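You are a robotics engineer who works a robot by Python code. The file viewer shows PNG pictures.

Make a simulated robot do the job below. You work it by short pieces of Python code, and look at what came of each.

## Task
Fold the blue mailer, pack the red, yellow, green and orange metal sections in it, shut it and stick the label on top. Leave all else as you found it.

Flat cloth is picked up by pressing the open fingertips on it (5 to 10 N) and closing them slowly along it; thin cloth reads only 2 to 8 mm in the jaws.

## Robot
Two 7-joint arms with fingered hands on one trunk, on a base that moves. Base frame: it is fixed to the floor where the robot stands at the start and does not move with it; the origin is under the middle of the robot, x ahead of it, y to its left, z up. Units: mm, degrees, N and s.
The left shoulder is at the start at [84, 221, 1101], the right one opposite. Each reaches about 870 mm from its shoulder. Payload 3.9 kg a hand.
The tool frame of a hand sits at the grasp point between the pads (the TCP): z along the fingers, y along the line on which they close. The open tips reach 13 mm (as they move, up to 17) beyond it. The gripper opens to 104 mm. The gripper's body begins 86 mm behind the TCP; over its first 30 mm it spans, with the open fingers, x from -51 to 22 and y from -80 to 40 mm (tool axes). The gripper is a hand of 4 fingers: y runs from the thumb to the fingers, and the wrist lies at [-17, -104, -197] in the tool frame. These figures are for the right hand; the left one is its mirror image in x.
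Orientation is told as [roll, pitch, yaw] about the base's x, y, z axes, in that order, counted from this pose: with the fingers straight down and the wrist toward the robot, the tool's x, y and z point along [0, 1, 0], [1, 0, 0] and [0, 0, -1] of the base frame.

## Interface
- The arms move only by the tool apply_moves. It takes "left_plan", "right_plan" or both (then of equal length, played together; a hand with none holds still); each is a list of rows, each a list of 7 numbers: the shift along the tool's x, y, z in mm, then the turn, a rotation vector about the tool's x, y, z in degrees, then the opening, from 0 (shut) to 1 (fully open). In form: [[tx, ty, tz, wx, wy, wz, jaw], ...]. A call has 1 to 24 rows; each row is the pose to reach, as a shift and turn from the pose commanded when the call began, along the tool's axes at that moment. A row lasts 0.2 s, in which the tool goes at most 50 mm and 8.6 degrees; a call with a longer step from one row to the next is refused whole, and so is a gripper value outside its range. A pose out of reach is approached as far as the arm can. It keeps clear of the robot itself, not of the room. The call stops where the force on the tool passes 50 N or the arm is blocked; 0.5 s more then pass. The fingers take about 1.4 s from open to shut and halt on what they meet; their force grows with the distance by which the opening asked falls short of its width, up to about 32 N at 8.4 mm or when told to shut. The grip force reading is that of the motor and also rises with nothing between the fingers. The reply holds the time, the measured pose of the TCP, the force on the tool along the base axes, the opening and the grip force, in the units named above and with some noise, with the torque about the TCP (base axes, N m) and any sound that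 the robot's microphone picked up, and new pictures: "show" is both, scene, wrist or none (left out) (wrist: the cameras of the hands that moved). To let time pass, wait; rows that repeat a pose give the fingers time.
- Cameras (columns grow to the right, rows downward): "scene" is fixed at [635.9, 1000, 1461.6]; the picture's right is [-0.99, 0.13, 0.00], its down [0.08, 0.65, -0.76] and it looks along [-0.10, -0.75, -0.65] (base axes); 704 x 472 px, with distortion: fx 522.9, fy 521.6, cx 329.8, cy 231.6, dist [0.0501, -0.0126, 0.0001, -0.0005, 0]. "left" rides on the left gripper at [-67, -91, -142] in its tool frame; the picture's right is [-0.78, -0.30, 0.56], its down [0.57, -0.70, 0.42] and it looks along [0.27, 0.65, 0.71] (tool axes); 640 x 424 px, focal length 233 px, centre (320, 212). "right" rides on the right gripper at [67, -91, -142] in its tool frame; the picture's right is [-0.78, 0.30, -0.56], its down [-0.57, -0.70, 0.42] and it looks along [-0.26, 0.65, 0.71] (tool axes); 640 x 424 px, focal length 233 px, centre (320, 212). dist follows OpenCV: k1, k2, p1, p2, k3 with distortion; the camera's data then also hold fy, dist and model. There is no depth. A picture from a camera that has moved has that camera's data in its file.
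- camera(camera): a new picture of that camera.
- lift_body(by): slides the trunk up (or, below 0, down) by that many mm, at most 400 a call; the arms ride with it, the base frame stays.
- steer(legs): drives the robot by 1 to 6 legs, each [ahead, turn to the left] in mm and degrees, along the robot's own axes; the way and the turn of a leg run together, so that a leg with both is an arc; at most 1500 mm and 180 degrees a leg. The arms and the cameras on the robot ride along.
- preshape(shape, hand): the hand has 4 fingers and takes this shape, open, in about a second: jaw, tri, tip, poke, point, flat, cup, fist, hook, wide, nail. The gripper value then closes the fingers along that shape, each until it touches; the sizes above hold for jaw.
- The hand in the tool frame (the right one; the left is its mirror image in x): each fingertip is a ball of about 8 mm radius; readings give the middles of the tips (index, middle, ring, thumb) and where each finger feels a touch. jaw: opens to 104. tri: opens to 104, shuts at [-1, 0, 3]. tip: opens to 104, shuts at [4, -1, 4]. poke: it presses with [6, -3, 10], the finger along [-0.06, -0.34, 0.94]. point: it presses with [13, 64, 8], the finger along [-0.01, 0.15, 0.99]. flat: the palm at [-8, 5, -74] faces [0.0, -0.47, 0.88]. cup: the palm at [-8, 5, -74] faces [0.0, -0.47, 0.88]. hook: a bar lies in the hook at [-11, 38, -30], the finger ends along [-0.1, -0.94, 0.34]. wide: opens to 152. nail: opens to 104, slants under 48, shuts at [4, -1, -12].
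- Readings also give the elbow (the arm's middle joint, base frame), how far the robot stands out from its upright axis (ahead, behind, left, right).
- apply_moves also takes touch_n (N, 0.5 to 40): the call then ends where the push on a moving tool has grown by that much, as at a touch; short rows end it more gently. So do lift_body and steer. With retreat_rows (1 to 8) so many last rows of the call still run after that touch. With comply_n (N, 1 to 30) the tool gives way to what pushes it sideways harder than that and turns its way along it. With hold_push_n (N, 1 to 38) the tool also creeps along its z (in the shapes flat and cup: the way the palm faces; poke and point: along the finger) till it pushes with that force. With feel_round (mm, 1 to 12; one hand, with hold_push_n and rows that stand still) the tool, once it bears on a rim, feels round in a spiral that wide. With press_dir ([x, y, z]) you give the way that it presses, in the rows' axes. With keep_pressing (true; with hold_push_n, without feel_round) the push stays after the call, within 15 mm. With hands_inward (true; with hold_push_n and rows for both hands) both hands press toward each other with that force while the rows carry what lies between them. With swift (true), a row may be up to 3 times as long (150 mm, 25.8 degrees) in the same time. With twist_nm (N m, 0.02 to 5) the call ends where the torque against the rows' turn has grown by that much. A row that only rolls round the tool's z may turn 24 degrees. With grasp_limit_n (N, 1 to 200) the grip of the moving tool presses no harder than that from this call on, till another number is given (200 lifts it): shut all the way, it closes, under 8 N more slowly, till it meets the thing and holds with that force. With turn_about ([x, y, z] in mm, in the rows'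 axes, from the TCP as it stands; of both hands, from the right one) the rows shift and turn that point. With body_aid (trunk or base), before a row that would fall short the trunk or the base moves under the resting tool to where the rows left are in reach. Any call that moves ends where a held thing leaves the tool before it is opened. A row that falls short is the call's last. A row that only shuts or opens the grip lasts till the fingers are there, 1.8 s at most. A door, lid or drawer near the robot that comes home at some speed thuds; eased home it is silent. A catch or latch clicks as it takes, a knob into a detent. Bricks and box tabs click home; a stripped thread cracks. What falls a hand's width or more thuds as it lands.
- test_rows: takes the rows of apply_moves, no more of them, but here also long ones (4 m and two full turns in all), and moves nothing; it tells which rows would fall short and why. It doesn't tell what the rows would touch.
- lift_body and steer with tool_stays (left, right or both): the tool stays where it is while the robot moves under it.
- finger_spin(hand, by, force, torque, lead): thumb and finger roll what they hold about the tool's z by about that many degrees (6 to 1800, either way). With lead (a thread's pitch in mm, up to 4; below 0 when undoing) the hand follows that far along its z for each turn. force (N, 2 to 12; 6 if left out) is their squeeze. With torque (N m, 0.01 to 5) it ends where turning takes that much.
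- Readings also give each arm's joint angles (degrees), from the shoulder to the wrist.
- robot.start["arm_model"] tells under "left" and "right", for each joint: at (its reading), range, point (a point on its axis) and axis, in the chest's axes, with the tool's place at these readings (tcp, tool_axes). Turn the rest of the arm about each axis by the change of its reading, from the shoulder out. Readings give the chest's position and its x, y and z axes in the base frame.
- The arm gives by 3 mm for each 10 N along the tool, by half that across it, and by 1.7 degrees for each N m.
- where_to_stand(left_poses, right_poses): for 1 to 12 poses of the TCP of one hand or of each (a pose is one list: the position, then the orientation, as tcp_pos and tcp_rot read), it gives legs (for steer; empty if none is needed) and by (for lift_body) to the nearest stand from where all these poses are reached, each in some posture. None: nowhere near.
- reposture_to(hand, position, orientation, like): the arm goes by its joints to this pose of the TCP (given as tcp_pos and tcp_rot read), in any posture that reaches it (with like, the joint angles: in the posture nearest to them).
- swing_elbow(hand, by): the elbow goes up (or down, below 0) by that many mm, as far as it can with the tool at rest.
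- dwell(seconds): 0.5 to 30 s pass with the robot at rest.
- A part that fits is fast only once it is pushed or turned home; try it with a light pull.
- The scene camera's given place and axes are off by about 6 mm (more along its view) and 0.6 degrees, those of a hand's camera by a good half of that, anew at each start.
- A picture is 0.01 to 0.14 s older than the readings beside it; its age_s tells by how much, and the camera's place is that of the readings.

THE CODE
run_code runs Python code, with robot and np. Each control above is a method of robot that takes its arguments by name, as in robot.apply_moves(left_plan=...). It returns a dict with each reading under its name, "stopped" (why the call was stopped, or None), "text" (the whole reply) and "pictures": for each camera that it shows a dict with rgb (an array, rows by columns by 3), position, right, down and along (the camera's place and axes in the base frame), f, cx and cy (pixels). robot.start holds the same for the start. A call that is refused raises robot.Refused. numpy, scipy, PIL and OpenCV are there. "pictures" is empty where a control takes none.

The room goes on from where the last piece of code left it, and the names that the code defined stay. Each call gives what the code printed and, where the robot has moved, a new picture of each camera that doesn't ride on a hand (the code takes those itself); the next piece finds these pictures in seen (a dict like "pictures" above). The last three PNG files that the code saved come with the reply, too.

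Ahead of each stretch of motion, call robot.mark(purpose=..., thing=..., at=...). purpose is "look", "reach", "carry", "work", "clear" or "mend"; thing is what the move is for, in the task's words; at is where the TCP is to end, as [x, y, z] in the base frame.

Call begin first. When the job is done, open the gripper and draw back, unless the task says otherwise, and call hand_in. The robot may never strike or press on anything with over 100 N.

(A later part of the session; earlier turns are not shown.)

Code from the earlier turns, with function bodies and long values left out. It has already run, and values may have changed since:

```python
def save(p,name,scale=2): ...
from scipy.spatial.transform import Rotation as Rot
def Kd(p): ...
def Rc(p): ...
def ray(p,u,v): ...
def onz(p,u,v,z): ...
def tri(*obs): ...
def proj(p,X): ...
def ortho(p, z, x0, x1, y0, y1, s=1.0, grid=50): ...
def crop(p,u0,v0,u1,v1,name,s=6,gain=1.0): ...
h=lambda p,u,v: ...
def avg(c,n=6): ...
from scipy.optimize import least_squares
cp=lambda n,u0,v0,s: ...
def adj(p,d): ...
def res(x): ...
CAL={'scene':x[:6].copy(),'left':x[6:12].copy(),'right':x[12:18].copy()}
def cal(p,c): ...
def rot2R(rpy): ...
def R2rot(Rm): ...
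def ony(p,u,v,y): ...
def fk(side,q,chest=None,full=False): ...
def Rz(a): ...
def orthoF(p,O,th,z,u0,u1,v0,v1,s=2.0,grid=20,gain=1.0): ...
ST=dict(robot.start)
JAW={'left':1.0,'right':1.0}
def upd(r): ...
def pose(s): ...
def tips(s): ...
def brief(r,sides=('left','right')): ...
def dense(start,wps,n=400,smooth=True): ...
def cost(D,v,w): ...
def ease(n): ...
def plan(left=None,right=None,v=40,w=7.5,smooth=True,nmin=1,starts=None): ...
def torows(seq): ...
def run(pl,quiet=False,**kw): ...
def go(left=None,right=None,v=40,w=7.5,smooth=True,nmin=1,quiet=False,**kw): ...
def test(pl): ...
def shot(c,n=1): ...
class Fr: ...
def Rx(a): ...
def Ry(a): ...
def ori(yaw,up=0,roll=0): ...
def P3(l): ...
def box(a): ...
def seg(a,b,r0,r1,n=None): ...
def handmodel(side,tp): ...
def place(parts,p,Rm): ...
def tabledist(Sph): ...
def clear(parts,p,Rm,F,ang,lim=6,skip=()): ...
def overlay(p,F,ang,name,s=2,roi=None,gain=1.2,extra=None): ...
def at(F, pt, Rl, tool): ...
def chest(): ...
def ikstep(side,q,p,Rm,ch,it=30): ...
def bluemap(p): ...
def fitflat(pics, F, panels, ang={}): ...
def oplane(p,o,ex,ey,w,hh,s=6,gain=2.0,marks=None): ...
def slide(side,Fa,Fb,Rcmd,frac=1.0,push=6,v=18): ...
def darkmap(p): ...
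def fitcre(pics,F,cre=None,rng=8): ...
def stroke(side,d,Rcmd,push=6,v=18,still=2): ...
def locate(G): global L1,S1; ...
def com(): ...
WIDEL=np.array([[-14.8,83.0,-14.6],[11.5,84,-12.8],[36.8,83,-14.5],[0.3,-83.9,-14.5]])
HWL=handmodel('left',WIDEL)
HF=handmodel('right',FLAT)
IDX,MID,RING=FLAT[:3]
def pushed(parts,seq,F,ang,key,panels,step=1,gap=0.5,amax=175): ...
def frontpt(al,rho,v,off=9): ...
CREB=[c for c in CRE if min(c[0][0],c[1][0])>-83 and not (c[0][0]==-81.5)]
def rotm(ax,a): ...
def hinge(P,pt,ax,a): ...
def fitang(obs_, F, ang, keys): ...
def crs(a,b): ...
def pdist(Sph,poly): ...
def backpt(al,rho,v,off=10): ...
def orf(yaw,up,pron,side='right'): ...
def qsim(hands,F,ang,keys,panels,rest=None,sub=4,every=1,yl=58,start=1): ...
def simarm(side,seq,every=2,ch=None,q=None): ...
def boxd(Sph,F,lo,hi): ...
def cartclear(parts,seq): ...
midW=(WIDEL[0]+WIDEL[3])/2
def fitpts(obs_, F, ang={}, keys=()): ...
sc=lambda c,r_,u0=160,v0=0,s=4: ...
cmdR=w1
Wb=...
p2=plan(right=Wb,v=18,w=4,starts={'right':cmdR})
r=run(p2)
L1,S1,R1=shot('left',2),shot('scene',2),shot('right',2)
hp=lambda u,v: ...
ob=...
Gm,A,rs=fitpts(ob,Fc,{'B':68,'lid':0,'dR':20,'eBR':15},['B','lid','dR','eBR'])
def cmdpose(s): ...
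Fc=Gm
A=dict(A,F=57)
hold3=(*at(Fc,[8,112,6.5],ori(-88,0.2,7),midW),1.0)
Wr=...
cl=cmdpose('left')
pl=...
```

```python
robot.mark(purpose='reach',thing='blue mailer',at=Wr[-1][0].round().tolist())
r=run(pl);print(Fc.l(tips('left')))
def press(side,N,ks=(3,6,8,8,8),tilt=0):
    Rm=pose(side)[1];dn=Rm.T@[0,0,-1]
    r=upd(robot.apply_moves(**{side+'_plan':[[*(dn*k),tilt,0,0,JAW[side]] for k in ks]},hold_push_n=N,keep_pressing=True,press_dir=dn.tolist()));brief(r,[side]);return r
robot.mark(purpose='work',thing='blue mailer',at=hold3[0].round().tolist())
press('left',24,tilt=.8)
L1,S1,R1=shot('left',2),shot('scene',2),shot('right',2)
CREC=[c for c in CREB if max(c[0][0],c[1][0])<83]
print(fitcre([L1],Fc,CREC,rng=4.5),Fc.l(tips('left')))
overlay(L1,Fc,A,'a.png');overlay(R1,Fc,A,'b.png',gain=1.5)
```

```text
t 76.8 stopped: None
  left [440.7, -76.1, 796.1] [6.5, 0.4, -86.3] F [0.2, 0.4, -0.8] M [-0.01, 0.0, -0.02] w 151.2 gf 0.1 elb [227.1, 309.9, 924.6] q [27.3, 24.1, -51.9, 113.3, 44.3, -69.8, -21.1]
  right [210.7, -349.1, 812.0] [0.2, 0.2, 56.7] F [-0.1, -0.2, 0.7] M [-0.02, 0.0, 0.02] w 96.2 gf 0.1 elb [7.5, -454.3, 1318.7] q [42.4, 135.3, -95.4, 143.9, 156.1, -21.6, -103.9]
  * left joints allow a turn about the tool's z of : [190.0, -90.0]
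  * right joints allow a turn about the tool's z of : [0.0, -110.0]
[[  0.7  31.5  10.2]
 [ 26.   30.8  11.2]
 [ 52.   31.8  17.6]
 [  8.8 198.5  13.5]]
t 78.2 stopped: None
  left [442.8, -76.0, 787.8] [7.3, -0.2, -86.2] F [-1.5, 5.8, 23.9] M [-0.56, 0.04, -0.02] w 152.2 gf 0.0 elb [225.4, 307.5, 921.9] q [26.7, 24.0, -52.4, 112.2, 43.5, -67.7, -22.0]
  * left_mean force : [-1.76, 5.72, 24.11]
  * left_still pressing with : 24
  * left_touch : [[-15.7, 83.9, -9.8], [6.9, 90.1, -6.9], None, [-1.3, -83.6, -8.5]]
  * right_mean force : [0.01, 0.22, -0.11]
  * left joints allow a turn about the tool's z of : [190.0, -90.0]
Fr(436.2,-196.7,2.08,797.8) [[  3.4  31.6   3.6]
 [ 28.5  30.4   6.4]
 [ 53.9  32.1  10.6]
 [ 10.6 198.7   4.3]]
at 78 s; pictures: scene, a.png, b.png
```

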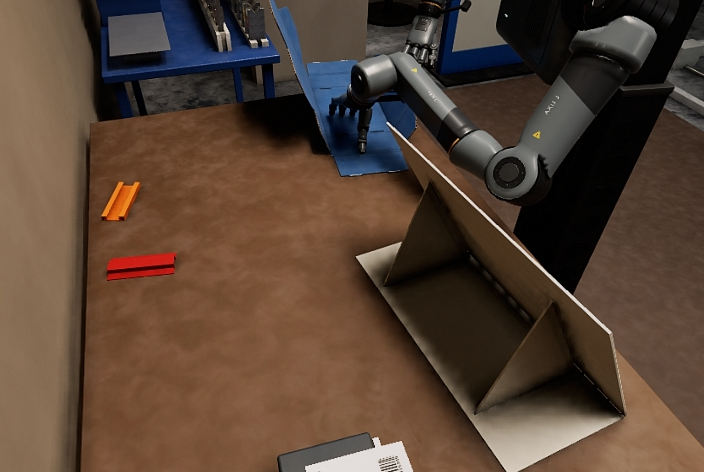

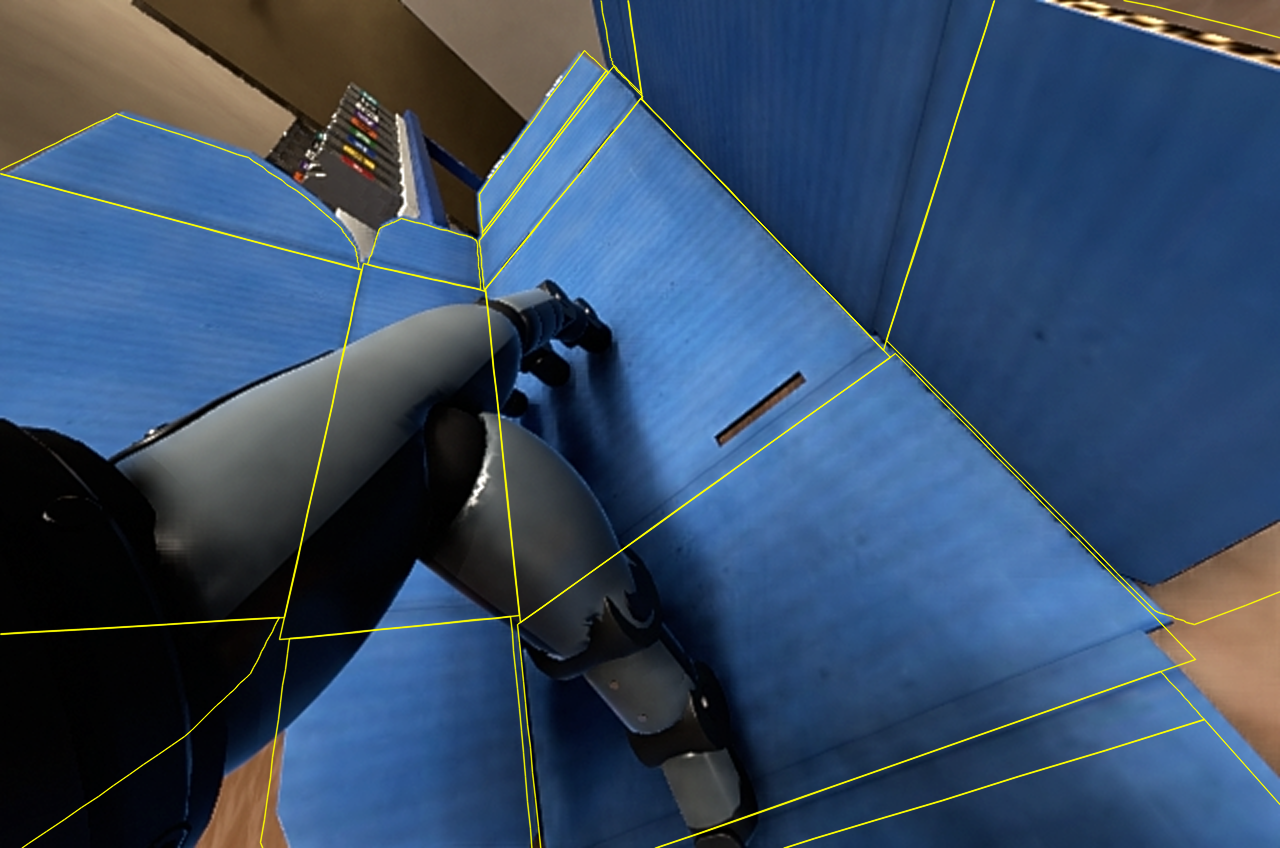

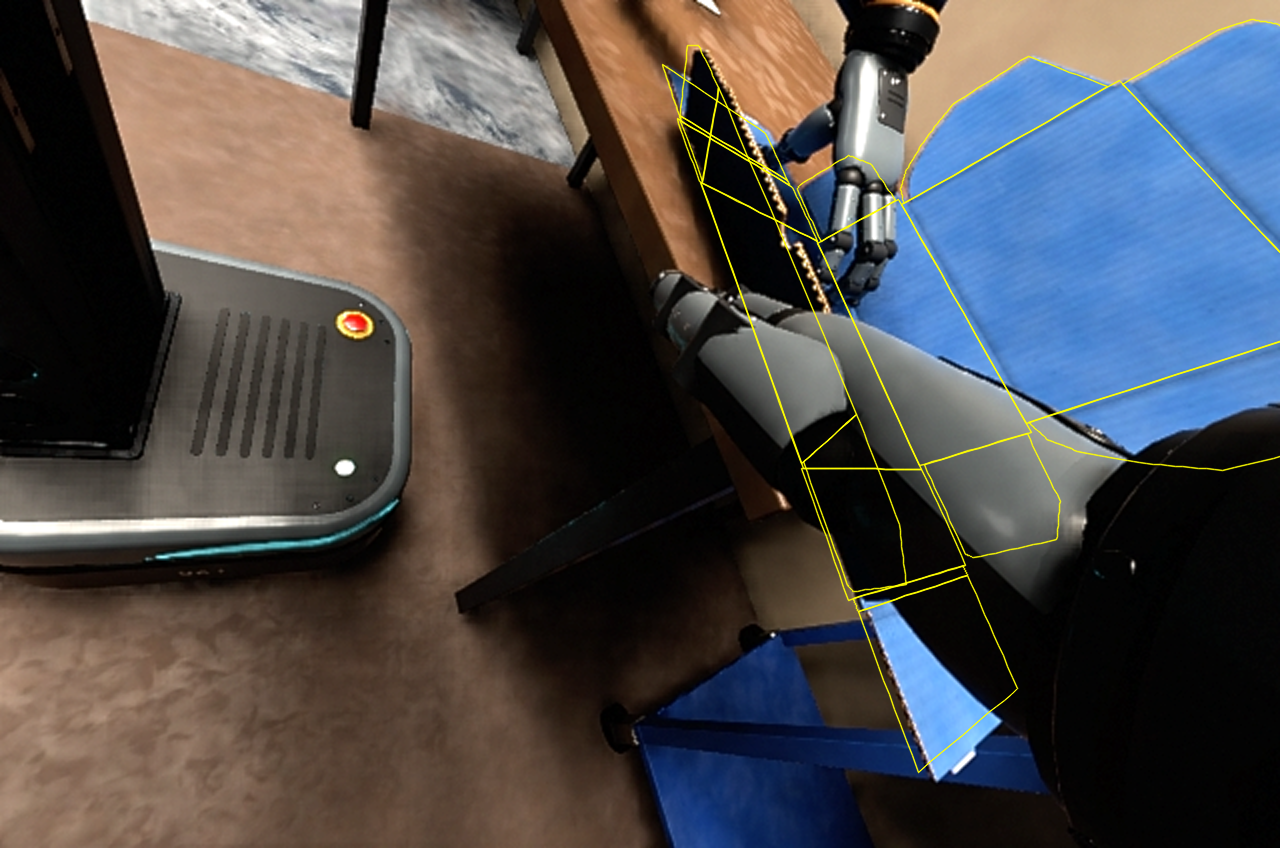

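```python
def raw(p,c):
    d=CAL[c];q=dict(p);Rm=Rot.from_rotvec(np.radians(d[3:6])).as_matrix().T@Rc(p)
    q['right'],q['down'],q['along']=Rm;q['position']=np.array(p['position'])-Rm.T@d[:3];return q
L1r,R1r=raw(L1,'left'),raw(R1,'right')
crop(L1,330,150,640,360,'a.png',4,1.3)
crop(L1,200,10,400,180,'b.png',6,1.3)
crop(R1,380,0,640,260,'c.png',4,1.3)
```

```text
at 78 s; pictures: a.png, b.png, c.png
```

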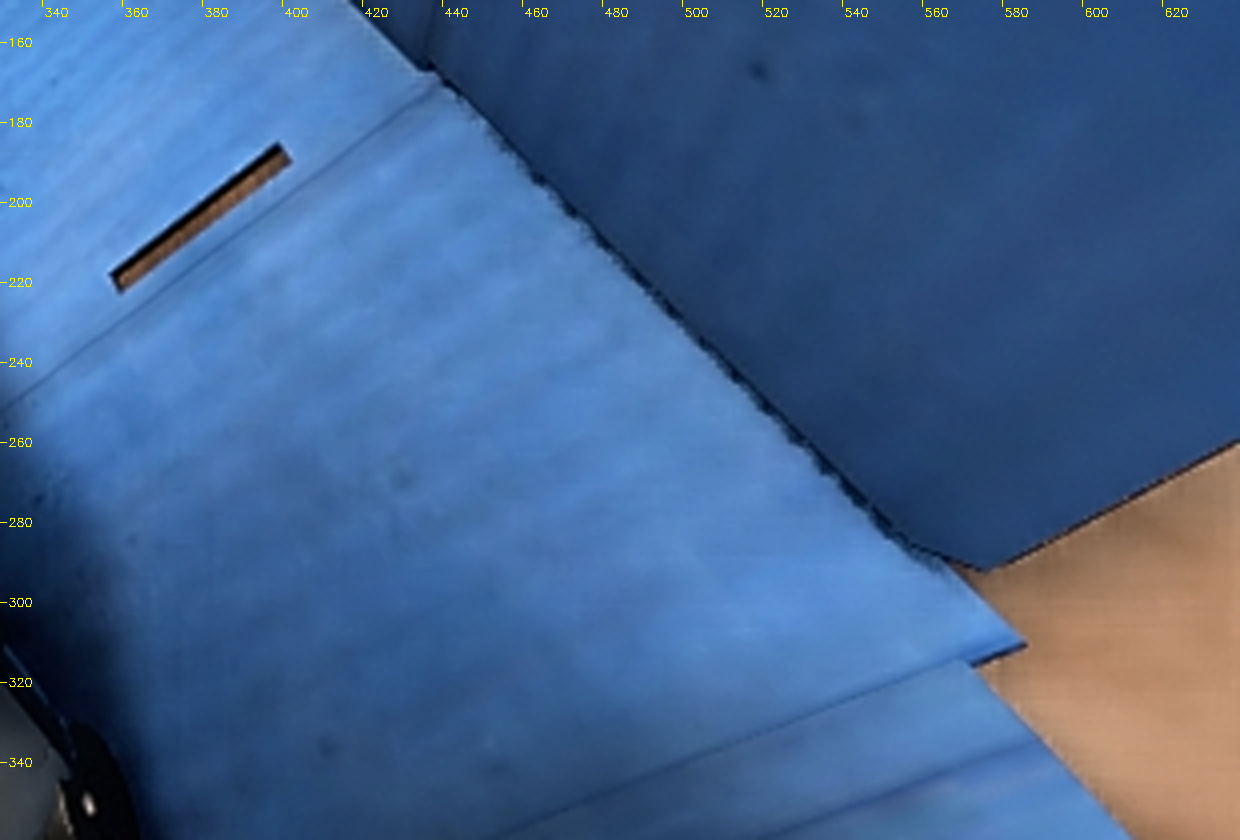

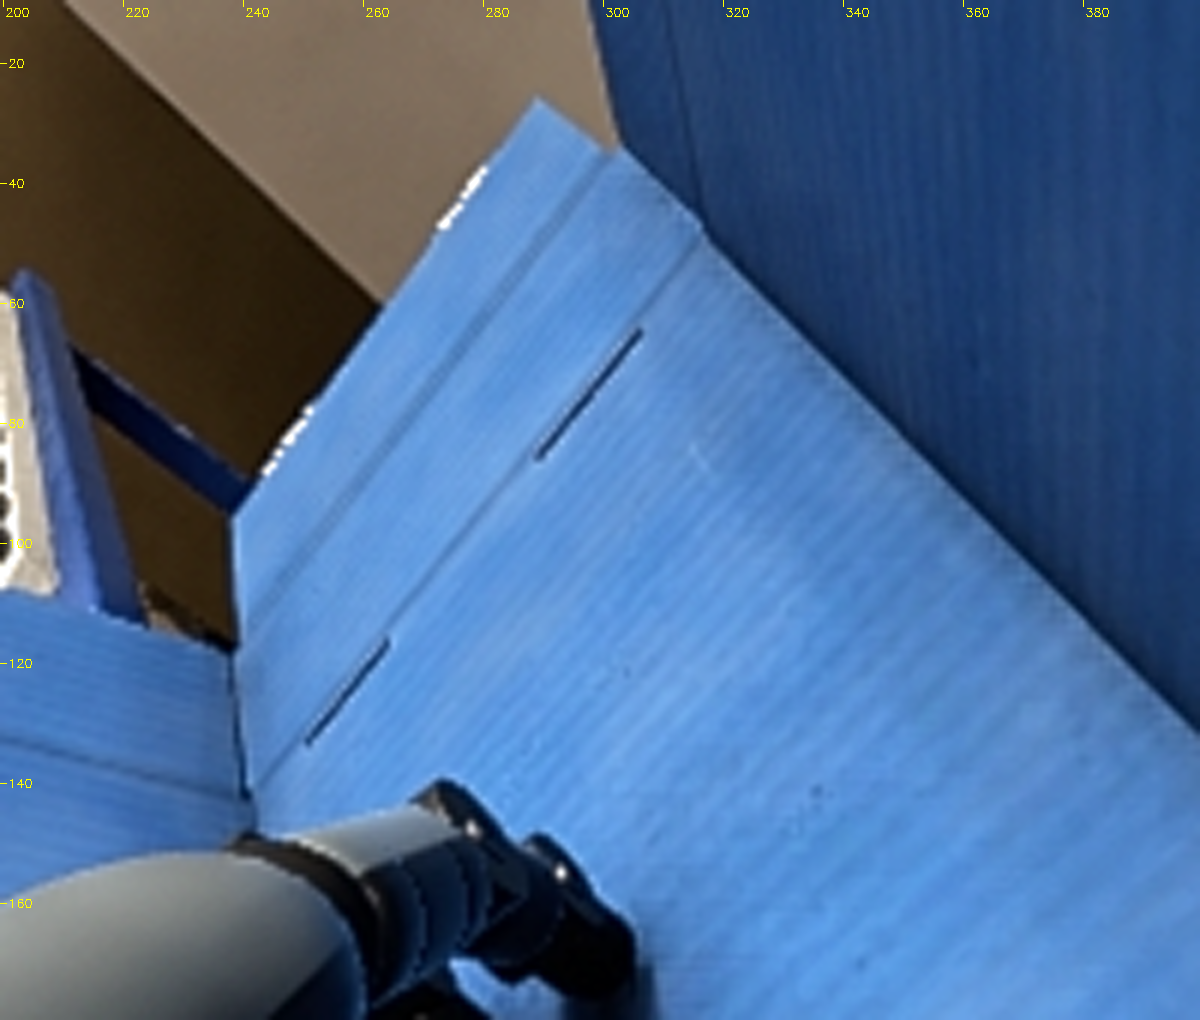

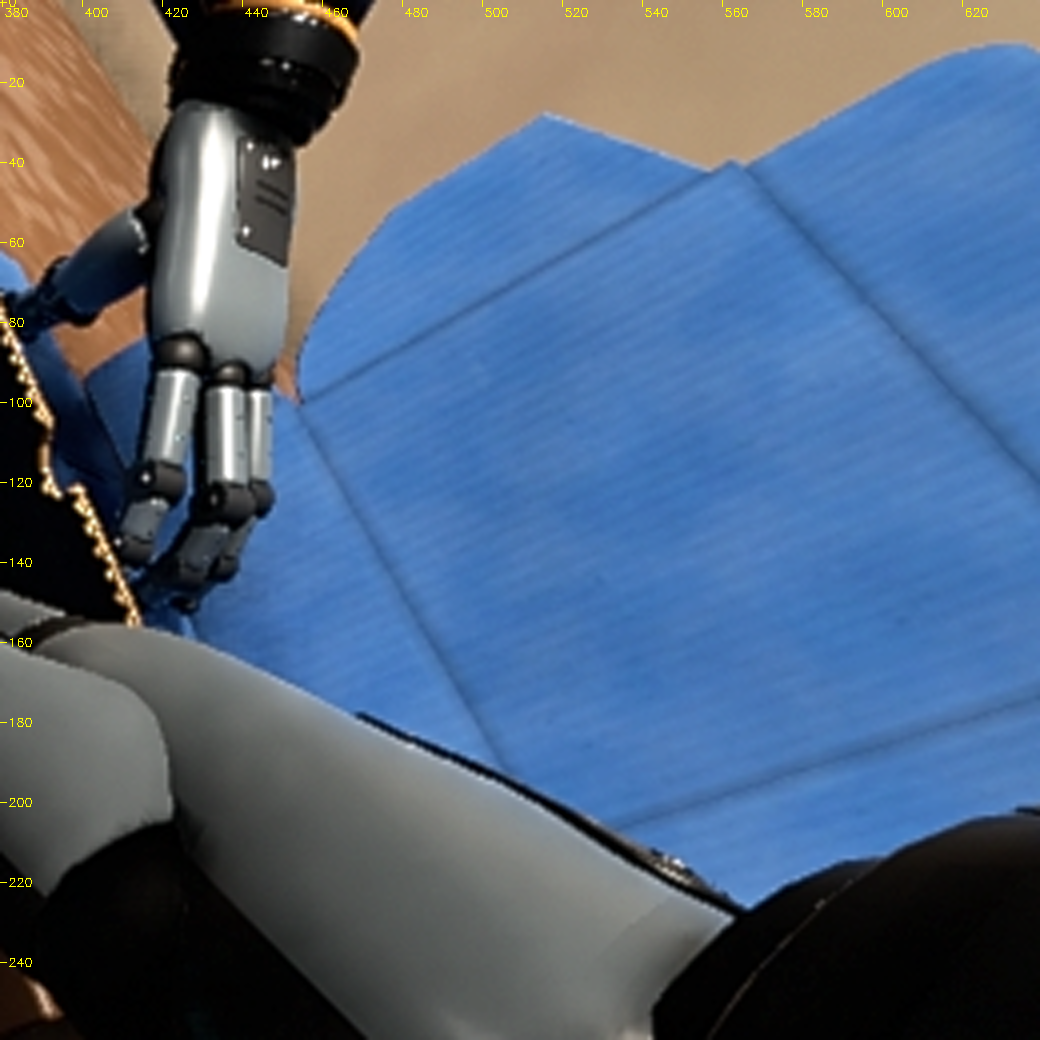

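```python
ca=lambda c,r_:sc(c,r_,330,150,4);cb=lambda c,r_:sc(c,r_,200,10,6)
ob=[(L1,(-60,117.7,0),*ca(285,152)),(L1,(-27,117.7,0),*ca(116,283)),(L1,(-83,202.5,0),*ca(1027,644)),(L1,(-78,202.5,0),*ca(968,661)),
(L1,(-60,-117.7,0),*cb(641,331)),(L1,(-27,-117.7,0),*cb(537,459)),(L1,(27,-117.7,0),*cb(389,639)),(L1,(60,-117.7,0),*cb(307,745))]
def res(x): 
    G=Fr(*x);return np.concatenate([proj(p,G.w(m))[0]-[u,v] for p,m,u,v in ob])
s=least_squares(res,[430,-195,1.6,797]);print(s.x,s.fun)
print(fitpts(ob,Fc))
print(fitcre([S1],Fc,CREC,rng=6))
print(ST['chest position'],ST['chest axes'])
```

```text
[ 429.9 -196.     2.1  798.7] [ 0.1 -0.5  0.1 -0.6  0.9 -1.  -1.2  1.4  0.6 -0.5  0.6 -0.4 -0.2  1.1 -0.7  0.8]
(Fr(429.9,-196.1,2.14,797.8), {}, array([ 0.7,  0.1,  0.8, -0.2,  0.3, -1.2, -1.6,  1.1,  1.1,  0.1,  1.1,  0.1,  0.3,  1.5, -0.1,  1.2]))
Fr(428.3,-194.0,2.53,797.8)
[-2.5, 1.4, 1160.1] [[1.0, 0.0004, 0.0024], [-0.0004, 1.0, -0.0012], [-0.0024, 0.0012, 1.0]]
at 78 s; pictures: none, as the robot has not moved
```

```python
Fc=Fr(429.9,-196.0,2.1)
W=[(*at(Fc,frontpt(a,60,v,8),ori(y,0),RING),1.0) for a,v,y in[(62,-88,54),(80,-84,52),(100,-80,48),(120,-78,45),(137,-78,44)]]
pl=plan(right=W,v=16,w=4);test(pl)
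robot.mark(purpose='work',thing='blue mailer',at=W[-1][0].round().tolist())
r=run(pl);print(r['left_ft_force'],r['right_fingertips'],Fc.l(tips('right')))
cmdR=W[-1]
L1=shot('left',2);overlay(L1,Fc,dict(A,F=135),'a.png')
for i in range(4):
    r=upd(robot.dwell(seconds=3));print(r['right_mean force'],r['right_moment'],r.get('right_touch'),Fc.l(tips('right'))[2])
L1=shot('left',2);overlay(L1,Fc,dict(A,F=135),'b.png')
```

```text
right hand would fall short: row 4, 5, 6 (row 4: joint 4, 5 at its end (1 is at the shoulder); short by 8.0 mm and 1.0 degrees; another posture of the arm reaches the last pose; with body_aid the robot looks for a place from which the rows are in reach)
right fingertips at the last pose, as now bent (base frame): [[348.0, -236.0, 845.0], [375.0, -248.0, 840.0], [390.0, -273.0, 845.0], [304.0, -247.0, 868.0]]
t 79.4 stopped: None
  right [248.2, -336.5, 829.7] [0.0, -0.2, 53.9] F [-1.4, -0.4, -0.8] M [0.0, 0.04, 0.03] w 96.2 gf 0.0 elb [32.6, -457.0, 1324.7] q [31.7, 133.7, -77.4, 143.8, 163.7, -18.9, -99.2]
  * left_still pressing with : 24
  * left_touch : [[-16.5, 83.3, -9.3], [7.2, 88.8, -5.8], None, [-0.9, -84.4, -9.3]]
  * right_touch : [None, None, [-43.9, 105.3, -21.7], None]
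  * right hand out of reach, approached as far as the arm can : row 4 (row 4: joint 4, 5 at its end (1 is at the shoulder); short by 7.0 mm and 1.0 degrees)
  * right joints allow a turn about the tool's z of : [0.0, -140.0]
[-0.7, 5.6, 23.3] [[16.6, 95.0, -24.1], [-10.8, 104.5, -19.3], [-38.5, 97.4, -22.9], [40.8, 56.2, -46.5]] [[-141.1  -48.9   56.3]
 [-113.7  -58.4   51.6]
 [ -96.3  -81.1   55.1]
 [-184.1  -64.5   78.6]]
[-1.33, -0.47, -0.69] [-0.04, 0.06, 0.02] [None, None, [-43.8, 105.0, -22.7], None] [-96.9 -82.8  56.6]
[-1.54, -0.43, -0.32] [-0.02, 0.01, 0.1] [None, None, [-44.3, 104.8, -22.5], None] [-97.8 -83.6  55.2]
[-1.61, -0.09, -0.44] [0.01, -0.04, 0.08] [None, None, [-44.1, 105.3, -23.8], None] [-96.  -82.   57.2]
[-1.51, -0.35, -0.81] [-0.04, 0.07, 0.05] [None, None, [-44.1, 105.1, -23.5], None] [-96.3 -82.5  56.6]
at 91 s; pictures: scene, a.png, b.png
```

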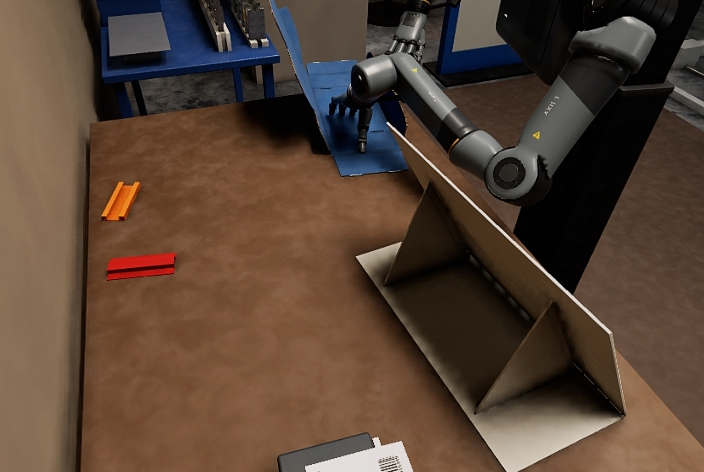

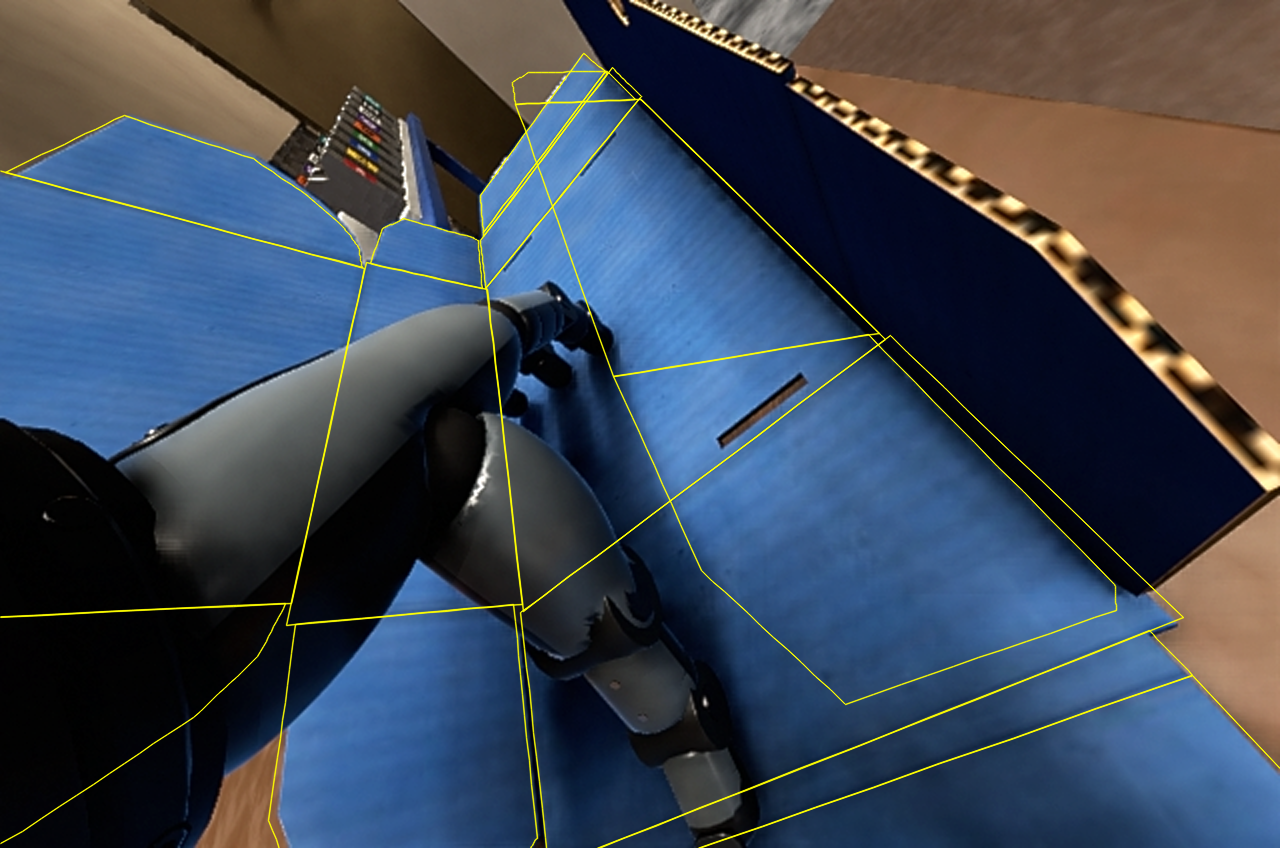

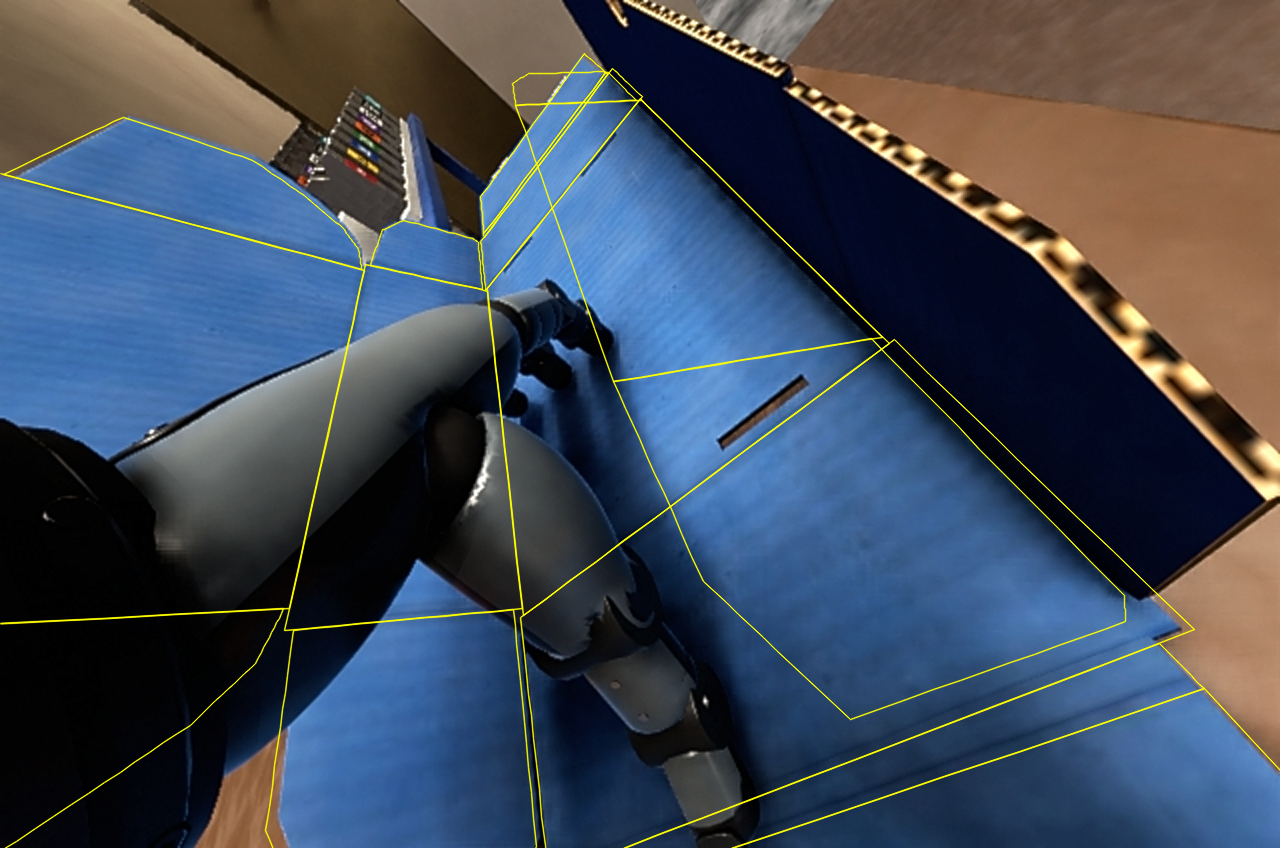

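```python
def ok(pl,show=True):
    args={}
    for s,seq in pl.items():
        idx=np.unique(np.linspace(0,len(seq)-1,min(25,len(seq))).round().astype(int));args[s+'_plan']=torows([seq[i] for i in idx])
    t=robot.test_rows(**args)['text'];g=t.startswith('every row is in reach')
    if not g and show: print(t.split('\n')[0])
    return g
for y,up in[(56,0),(62,0),(70,0),(80,0),(56,-10),(65,-10),(65,10),(75,15)]:
    W=[(*at(Fc,frontpt(a,60,v,8),ori(54+(y-54)*f,up*f),RING),1.0) for a,v,f in[(100,-82,.5),(120,-82,.9),(137,-82,1)]]
    print(y,up,ok(plan(right=W,v=16,w=4)))
# elbow swing at rest on the model
q=np.array(ST['right_joint angles']);p_,Rm_=pose('right')
for i in range(40):
    t,Rt,pts,axs=fk('right',q,chest(),True);J=np.r_[np.cross(axs,t-pts).T,200*axs.T];n=np.linalg.svd(J)[2][-1]
    dz=(np.cross(axs[:3],pts[3]-pts[:3])[:,2]*n[:3]).sum();n*=-np.sign(dz)
    q,e,pts=ikstep('right',q+8*n,p_,Rm_,chest())
    if i%4==0:print(q.round(),round(e,1),pts[3].round())
```

```text
56 0 True
62 0 True
70 0 True
80 0 True
56 -10 True
65 -10 True
65 10 True
right hand would fall short: row 9, 10 (row 9: joint 3, 5 at its end (1 is at the shoulder); short by 8.0 mm and 1.0 degrees; another posture of the arm reaches the last pose; with body_aid the robot looks for a place from which the rows are in reach)
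75 15 False
[ 35. 135. -80. 144. 161. -20. -96.] 7.5 [  22. -451. 1327.]
[ 41. 135. -86. 144. 153. -20. -90.] 20.1 [  10. -452. 1321.]
[ 45. 136. -90. 144. 149. -20. -87.] 26.3 [   3. -453. 1317.]
[ 47. 136. -92. 144. 145. -21. -85.] 30.4 [  -2. -453. 1314.]
[ 50. 136. -95. 144. 143. -21. -83.] 33.7 [  -7. -453. 1311.]
[ 52. 137. -97. 144. 140. -22. -82.] 36.7 [ -11. -453. 1308.]
[  55.  137. -100.  144.  137.  -22.  -80.] 40.0 [ -17. -453. 1304.]
[  59.  138. -105.  144.  132.  -24.  -76.] 44.6 [ -27. -452. 1297.]
[  68.  141. -114.  144.  124.  -26.  -71.] 50.1 [ -45. -451. 1282.]
[  83.  147. -128.  144.  111.  -34.  -65.] 52.0 [ -80. -442. 1245.]
at 91 s; pictures: scene
```

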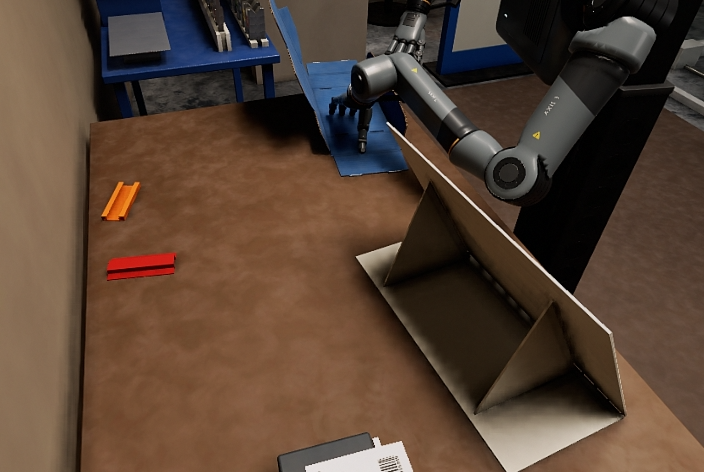

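```python
y=64
W=[(*at(Fc,frontpt(a,60,v,8),ori(54+(y-54)*f,0),RING),1.0) for a,v,f in[(100,-82,.5),(120,-82,.9),(139,-82,1)]]
pl=plan(right=W,v=14,w=4);assert ok(pl)
r=run(pl);print(r['left_ft_force'],r['right_fingertips'],Fc.l(tips('right')));cmdR=W[-1]
L1=shot('left',2);overlay(L1,Fc,dict(A,F=135),'a.png')
r=upd(robot.dwell(seconds=1.5));print(r['right_mean force'],r['right_moment'],r.get('right_touch'),Fc.l(tips('right'))[2])
```

```text
t 93.3 stopped: None
  right [313.6, -351.6, 818.4] [-0.3, -0.6, 65.9] F [-3.5, -1.2, 0.5] M [0.09, -0.16, 0.17] w 96.2 gf 0.1 elb [67.0, -483.6, 1280.4] q [32.4, 120.8, -69.9, 132.0, 148.9, -29.0, -88.9]
  * left_still pressing with : 24
  * left_touch : [[-15.6, 82.9, -9.6], [7.5, 89.5, -5.3], None, [-1.3, -85.8, -9.3]]
  * right_touch : [None, None, [-44.3, 104.7, -24.4], None]
  * right joints allow a turn about the tool's z of : [40.0, -170.0]
[1.0, 2.8, 23.1] [[16.6, 95.0, -24.1], [-10.8, 104.5, -19.3], [-38.6, 98.5, -25.8], [40.8, 56.2, -46.5]] [[ -95.1  -58.8   45.6]
 [ -66.3  -62.4   41. ]
 [ -44.   -80.1   47.6]
 [-134.2  -83.1   67.5]]
[-2.38, 0.32, 1.92] [0.19, -0.27, 0.21] [None, None, [-44.2, 105.0, -22.7], None] [-43.4 -79.4  49.5]
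at 95 s; pictures: scene, a.png
```

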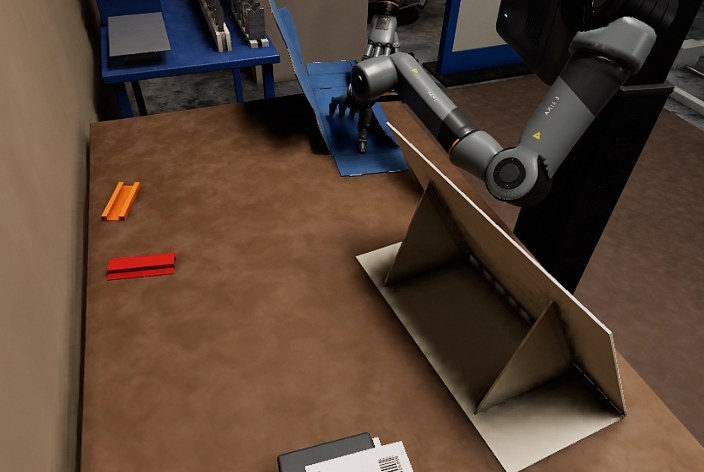

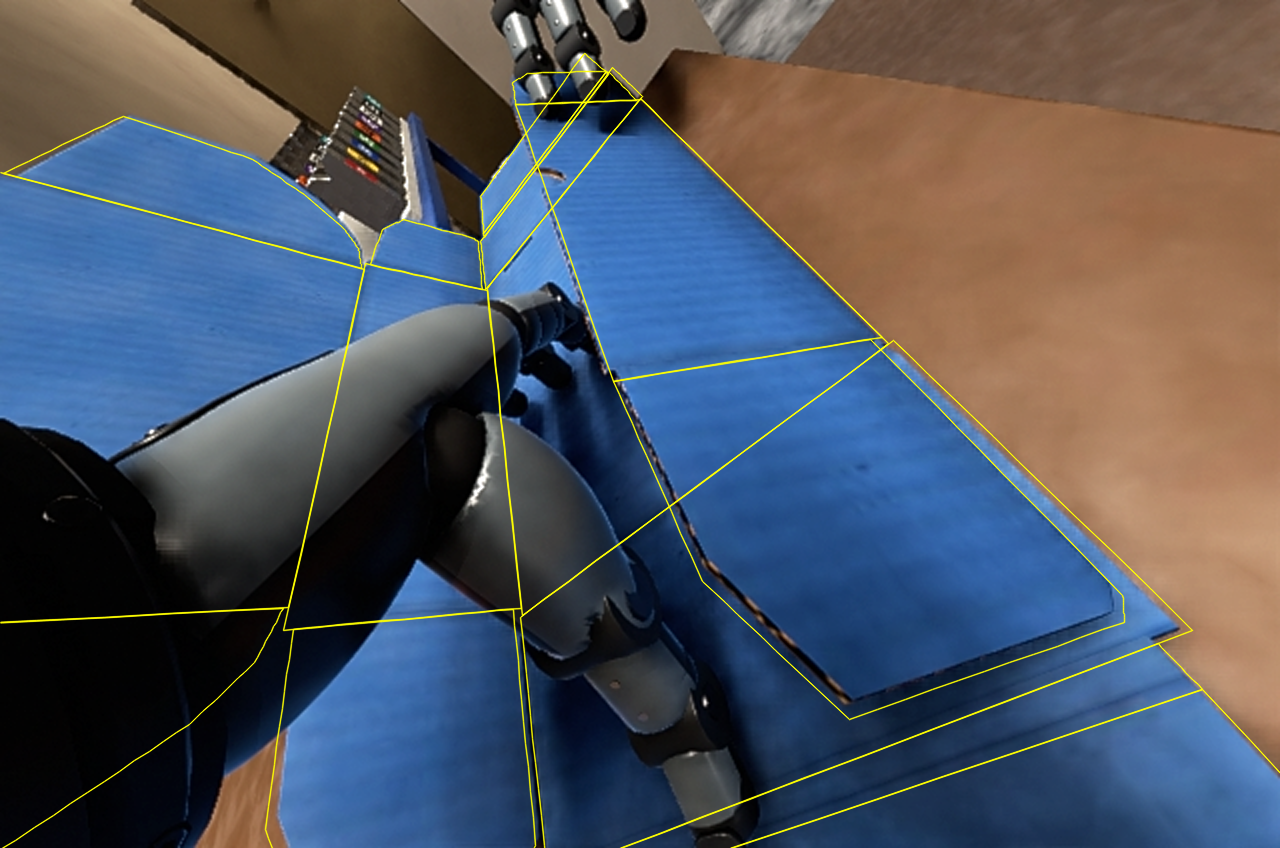

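```python
W=[(*at(Fc,q,ori(y,0),RING),1.0) for q,y in[([-75,-100,58],64),([-108,-135,53],62),([-128,-180,46],60)]]
pl=plan(right=W,v=22,w=4);assert ok(pl)
robot.mark(purpose='reach',thing='blue mailer',at=W[-1][0].round().tolist())
r=run(pl);print(Fc.l(tips('right')))
L1,S1,R1=shot('left',2),shot('scene',2),shot('right',2)
overlay(L1,Fc,dict(A,F=70),'a.png');overlay(R1,Fc,dict(A,F=70),'b.png',gain=1.5)
```

```text
t 97.8 stopped: None
  right [227.8, -449.1, 818.3] [0.2, 0.6, 61.8] F [0.1, -0.6, 0.6] M [0.01, -0.01, 0.01] w 96.2 gf 0.0 elb [8.5, -468.3, 1297.6] q [53.3, 131.9, -102.2, 123.5, 155.7, -41.7, -109.4]
  * left_still pressing with : 24
  * left_touch : [[-16.5, 82.2, -8.3], [6.3, 88.0, -5.0], None, [-0.6, -85.0, -9.6]]
  * right joints allow a turn about the tool's z of : [70.0, -150.0]
[[-177.4 -155.    43.7]
 [-149.  -160.6   38.7]
 [-128.7 -181.3   42.9]
 [-217.7 -176.1   66.6]]
at 98 s; pictures: scene, a.png, b.png
```

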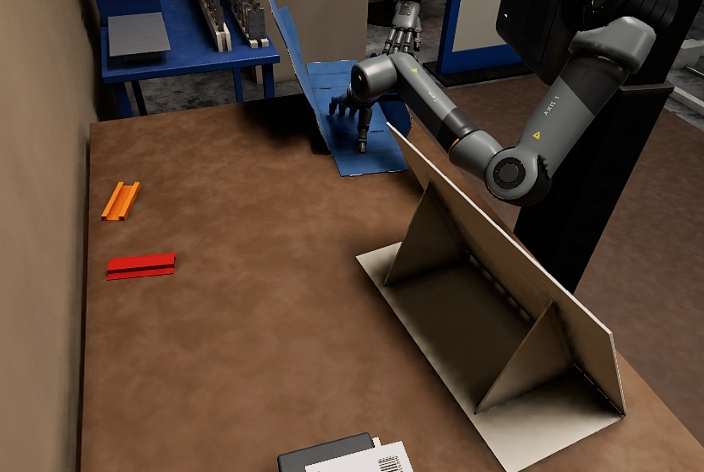

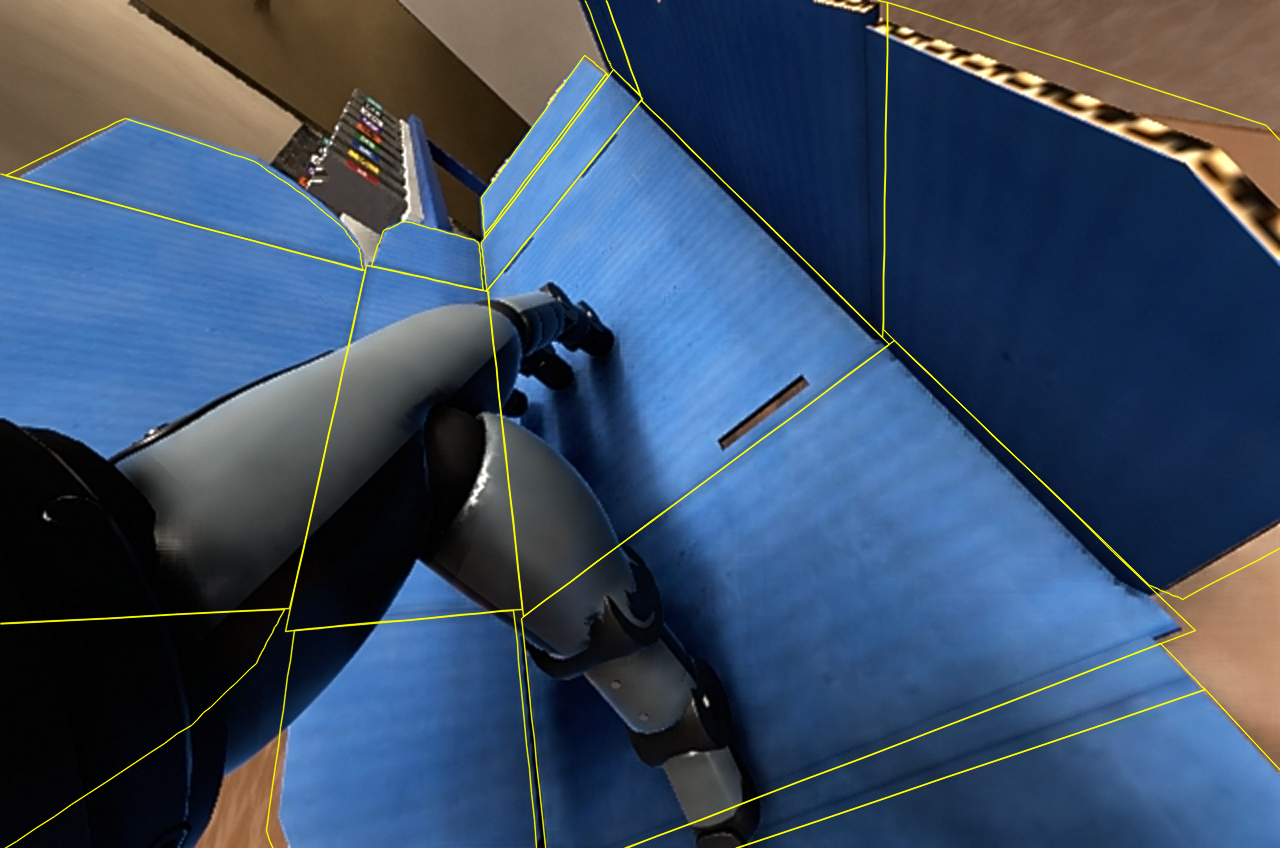

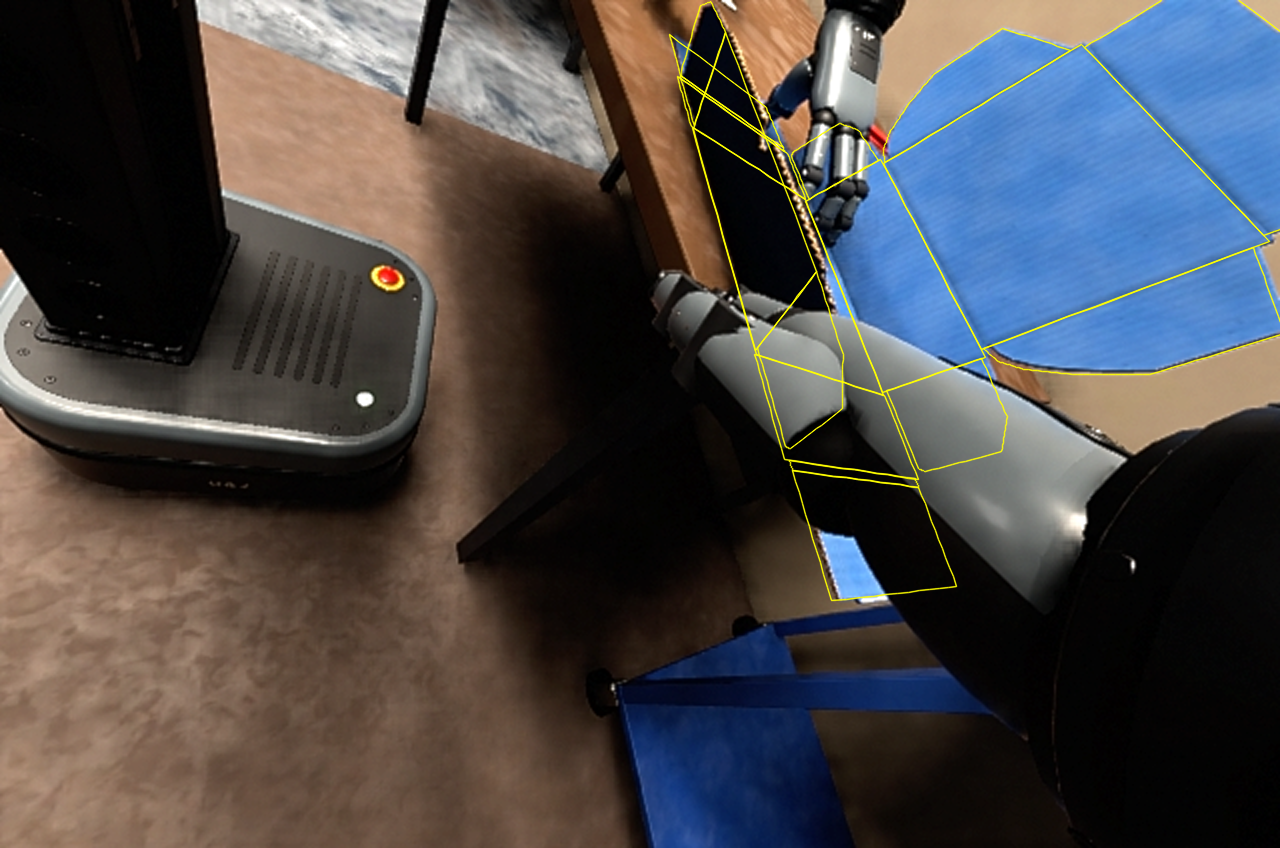

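```python
A['F']=72
W=[(*at(Fc,[-116,-125,50],ori(62,0,3),RING),1.0)]+[(*at(Fc,frontpt(a,61,v,8),ori(y,0,ro),RING),1.0) for a,v,y,ro in[(85,-92,64,5),(110,-84,66,8),(136,-82,66,10)]]
W2=[(*at(Fc,frontpt(154,61,-82,8),ori(66,0,12),RING),1.0)]
assert ok(plan(right=W+W2,v=20,w=4))
print(clear(HWL,*pose('left'),Fc,dict(A,F=154),10,skip=('base','oL','sL','iL')),'|',clear(HF,*W2[0][:2],Fc,dict(A,F=154),6))
robot.mark(purpose='work',thing='blue mailer',at=W2[-1][0].round().tolist())
r=run(plan(right=W,v=20,w=4),quiet=True)
r=run(plan(right=W2,v=4,w=2,starts={'right':W[-1]}),touch_n=8);print(r['left_ft_force'],Fc.l(tips('right')))
L1=shot('left',2);overlay(L1,Fc,dict(A,F=152),'a.png')
```

```text
index-table:-1 index-F:4 middle-table:0 ring-table:5 thumb-table:-2 | ring-F:0
t 101.8 stopped: stopped in row 5 (right hand): the force on the tool changed by as much as was asked; the commanded pose now lies on the row's line, as far along as the tool got
  right [321.1, -352.8, 826.3] [10.7, -0.8, 68.8] F [-4.1, -0.9, 3.5] M [0.23, -0.29, 0.15] w 96.2 gf 0.0 elb [82.1, -495.3, 1252.6] q [51.0, 114.0, -84.3, 123.9, 144.4, -44.7, -79.8]
  * left_still pressing with : 24
  * left_touch : [[-15.9, 82.6, -8.6], [6.9, 87.9, -5.5], None, [-1.3, -85.4, -9.1]]
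  * right_touch : [None, None, [-44.1, 103.9, -22.9], None]
  * right joints allow a turn about the tool's z of : [30.0, -150.0]
  * stopped in row 5 (right hand) : the force on the tool changed by as much as was asked; the commanded pose now lies on the row's line, as far along as the tool got
[2.1, 1.8, 22.2] [[ -87.9  -61.1   56.6]
 [ -60.2  -62.6   46.9]
 [ -37.   -80.2   46.1]
 [-121.4  -89.3   82.5]]
at 102 s; pictures: scene, a.png
```

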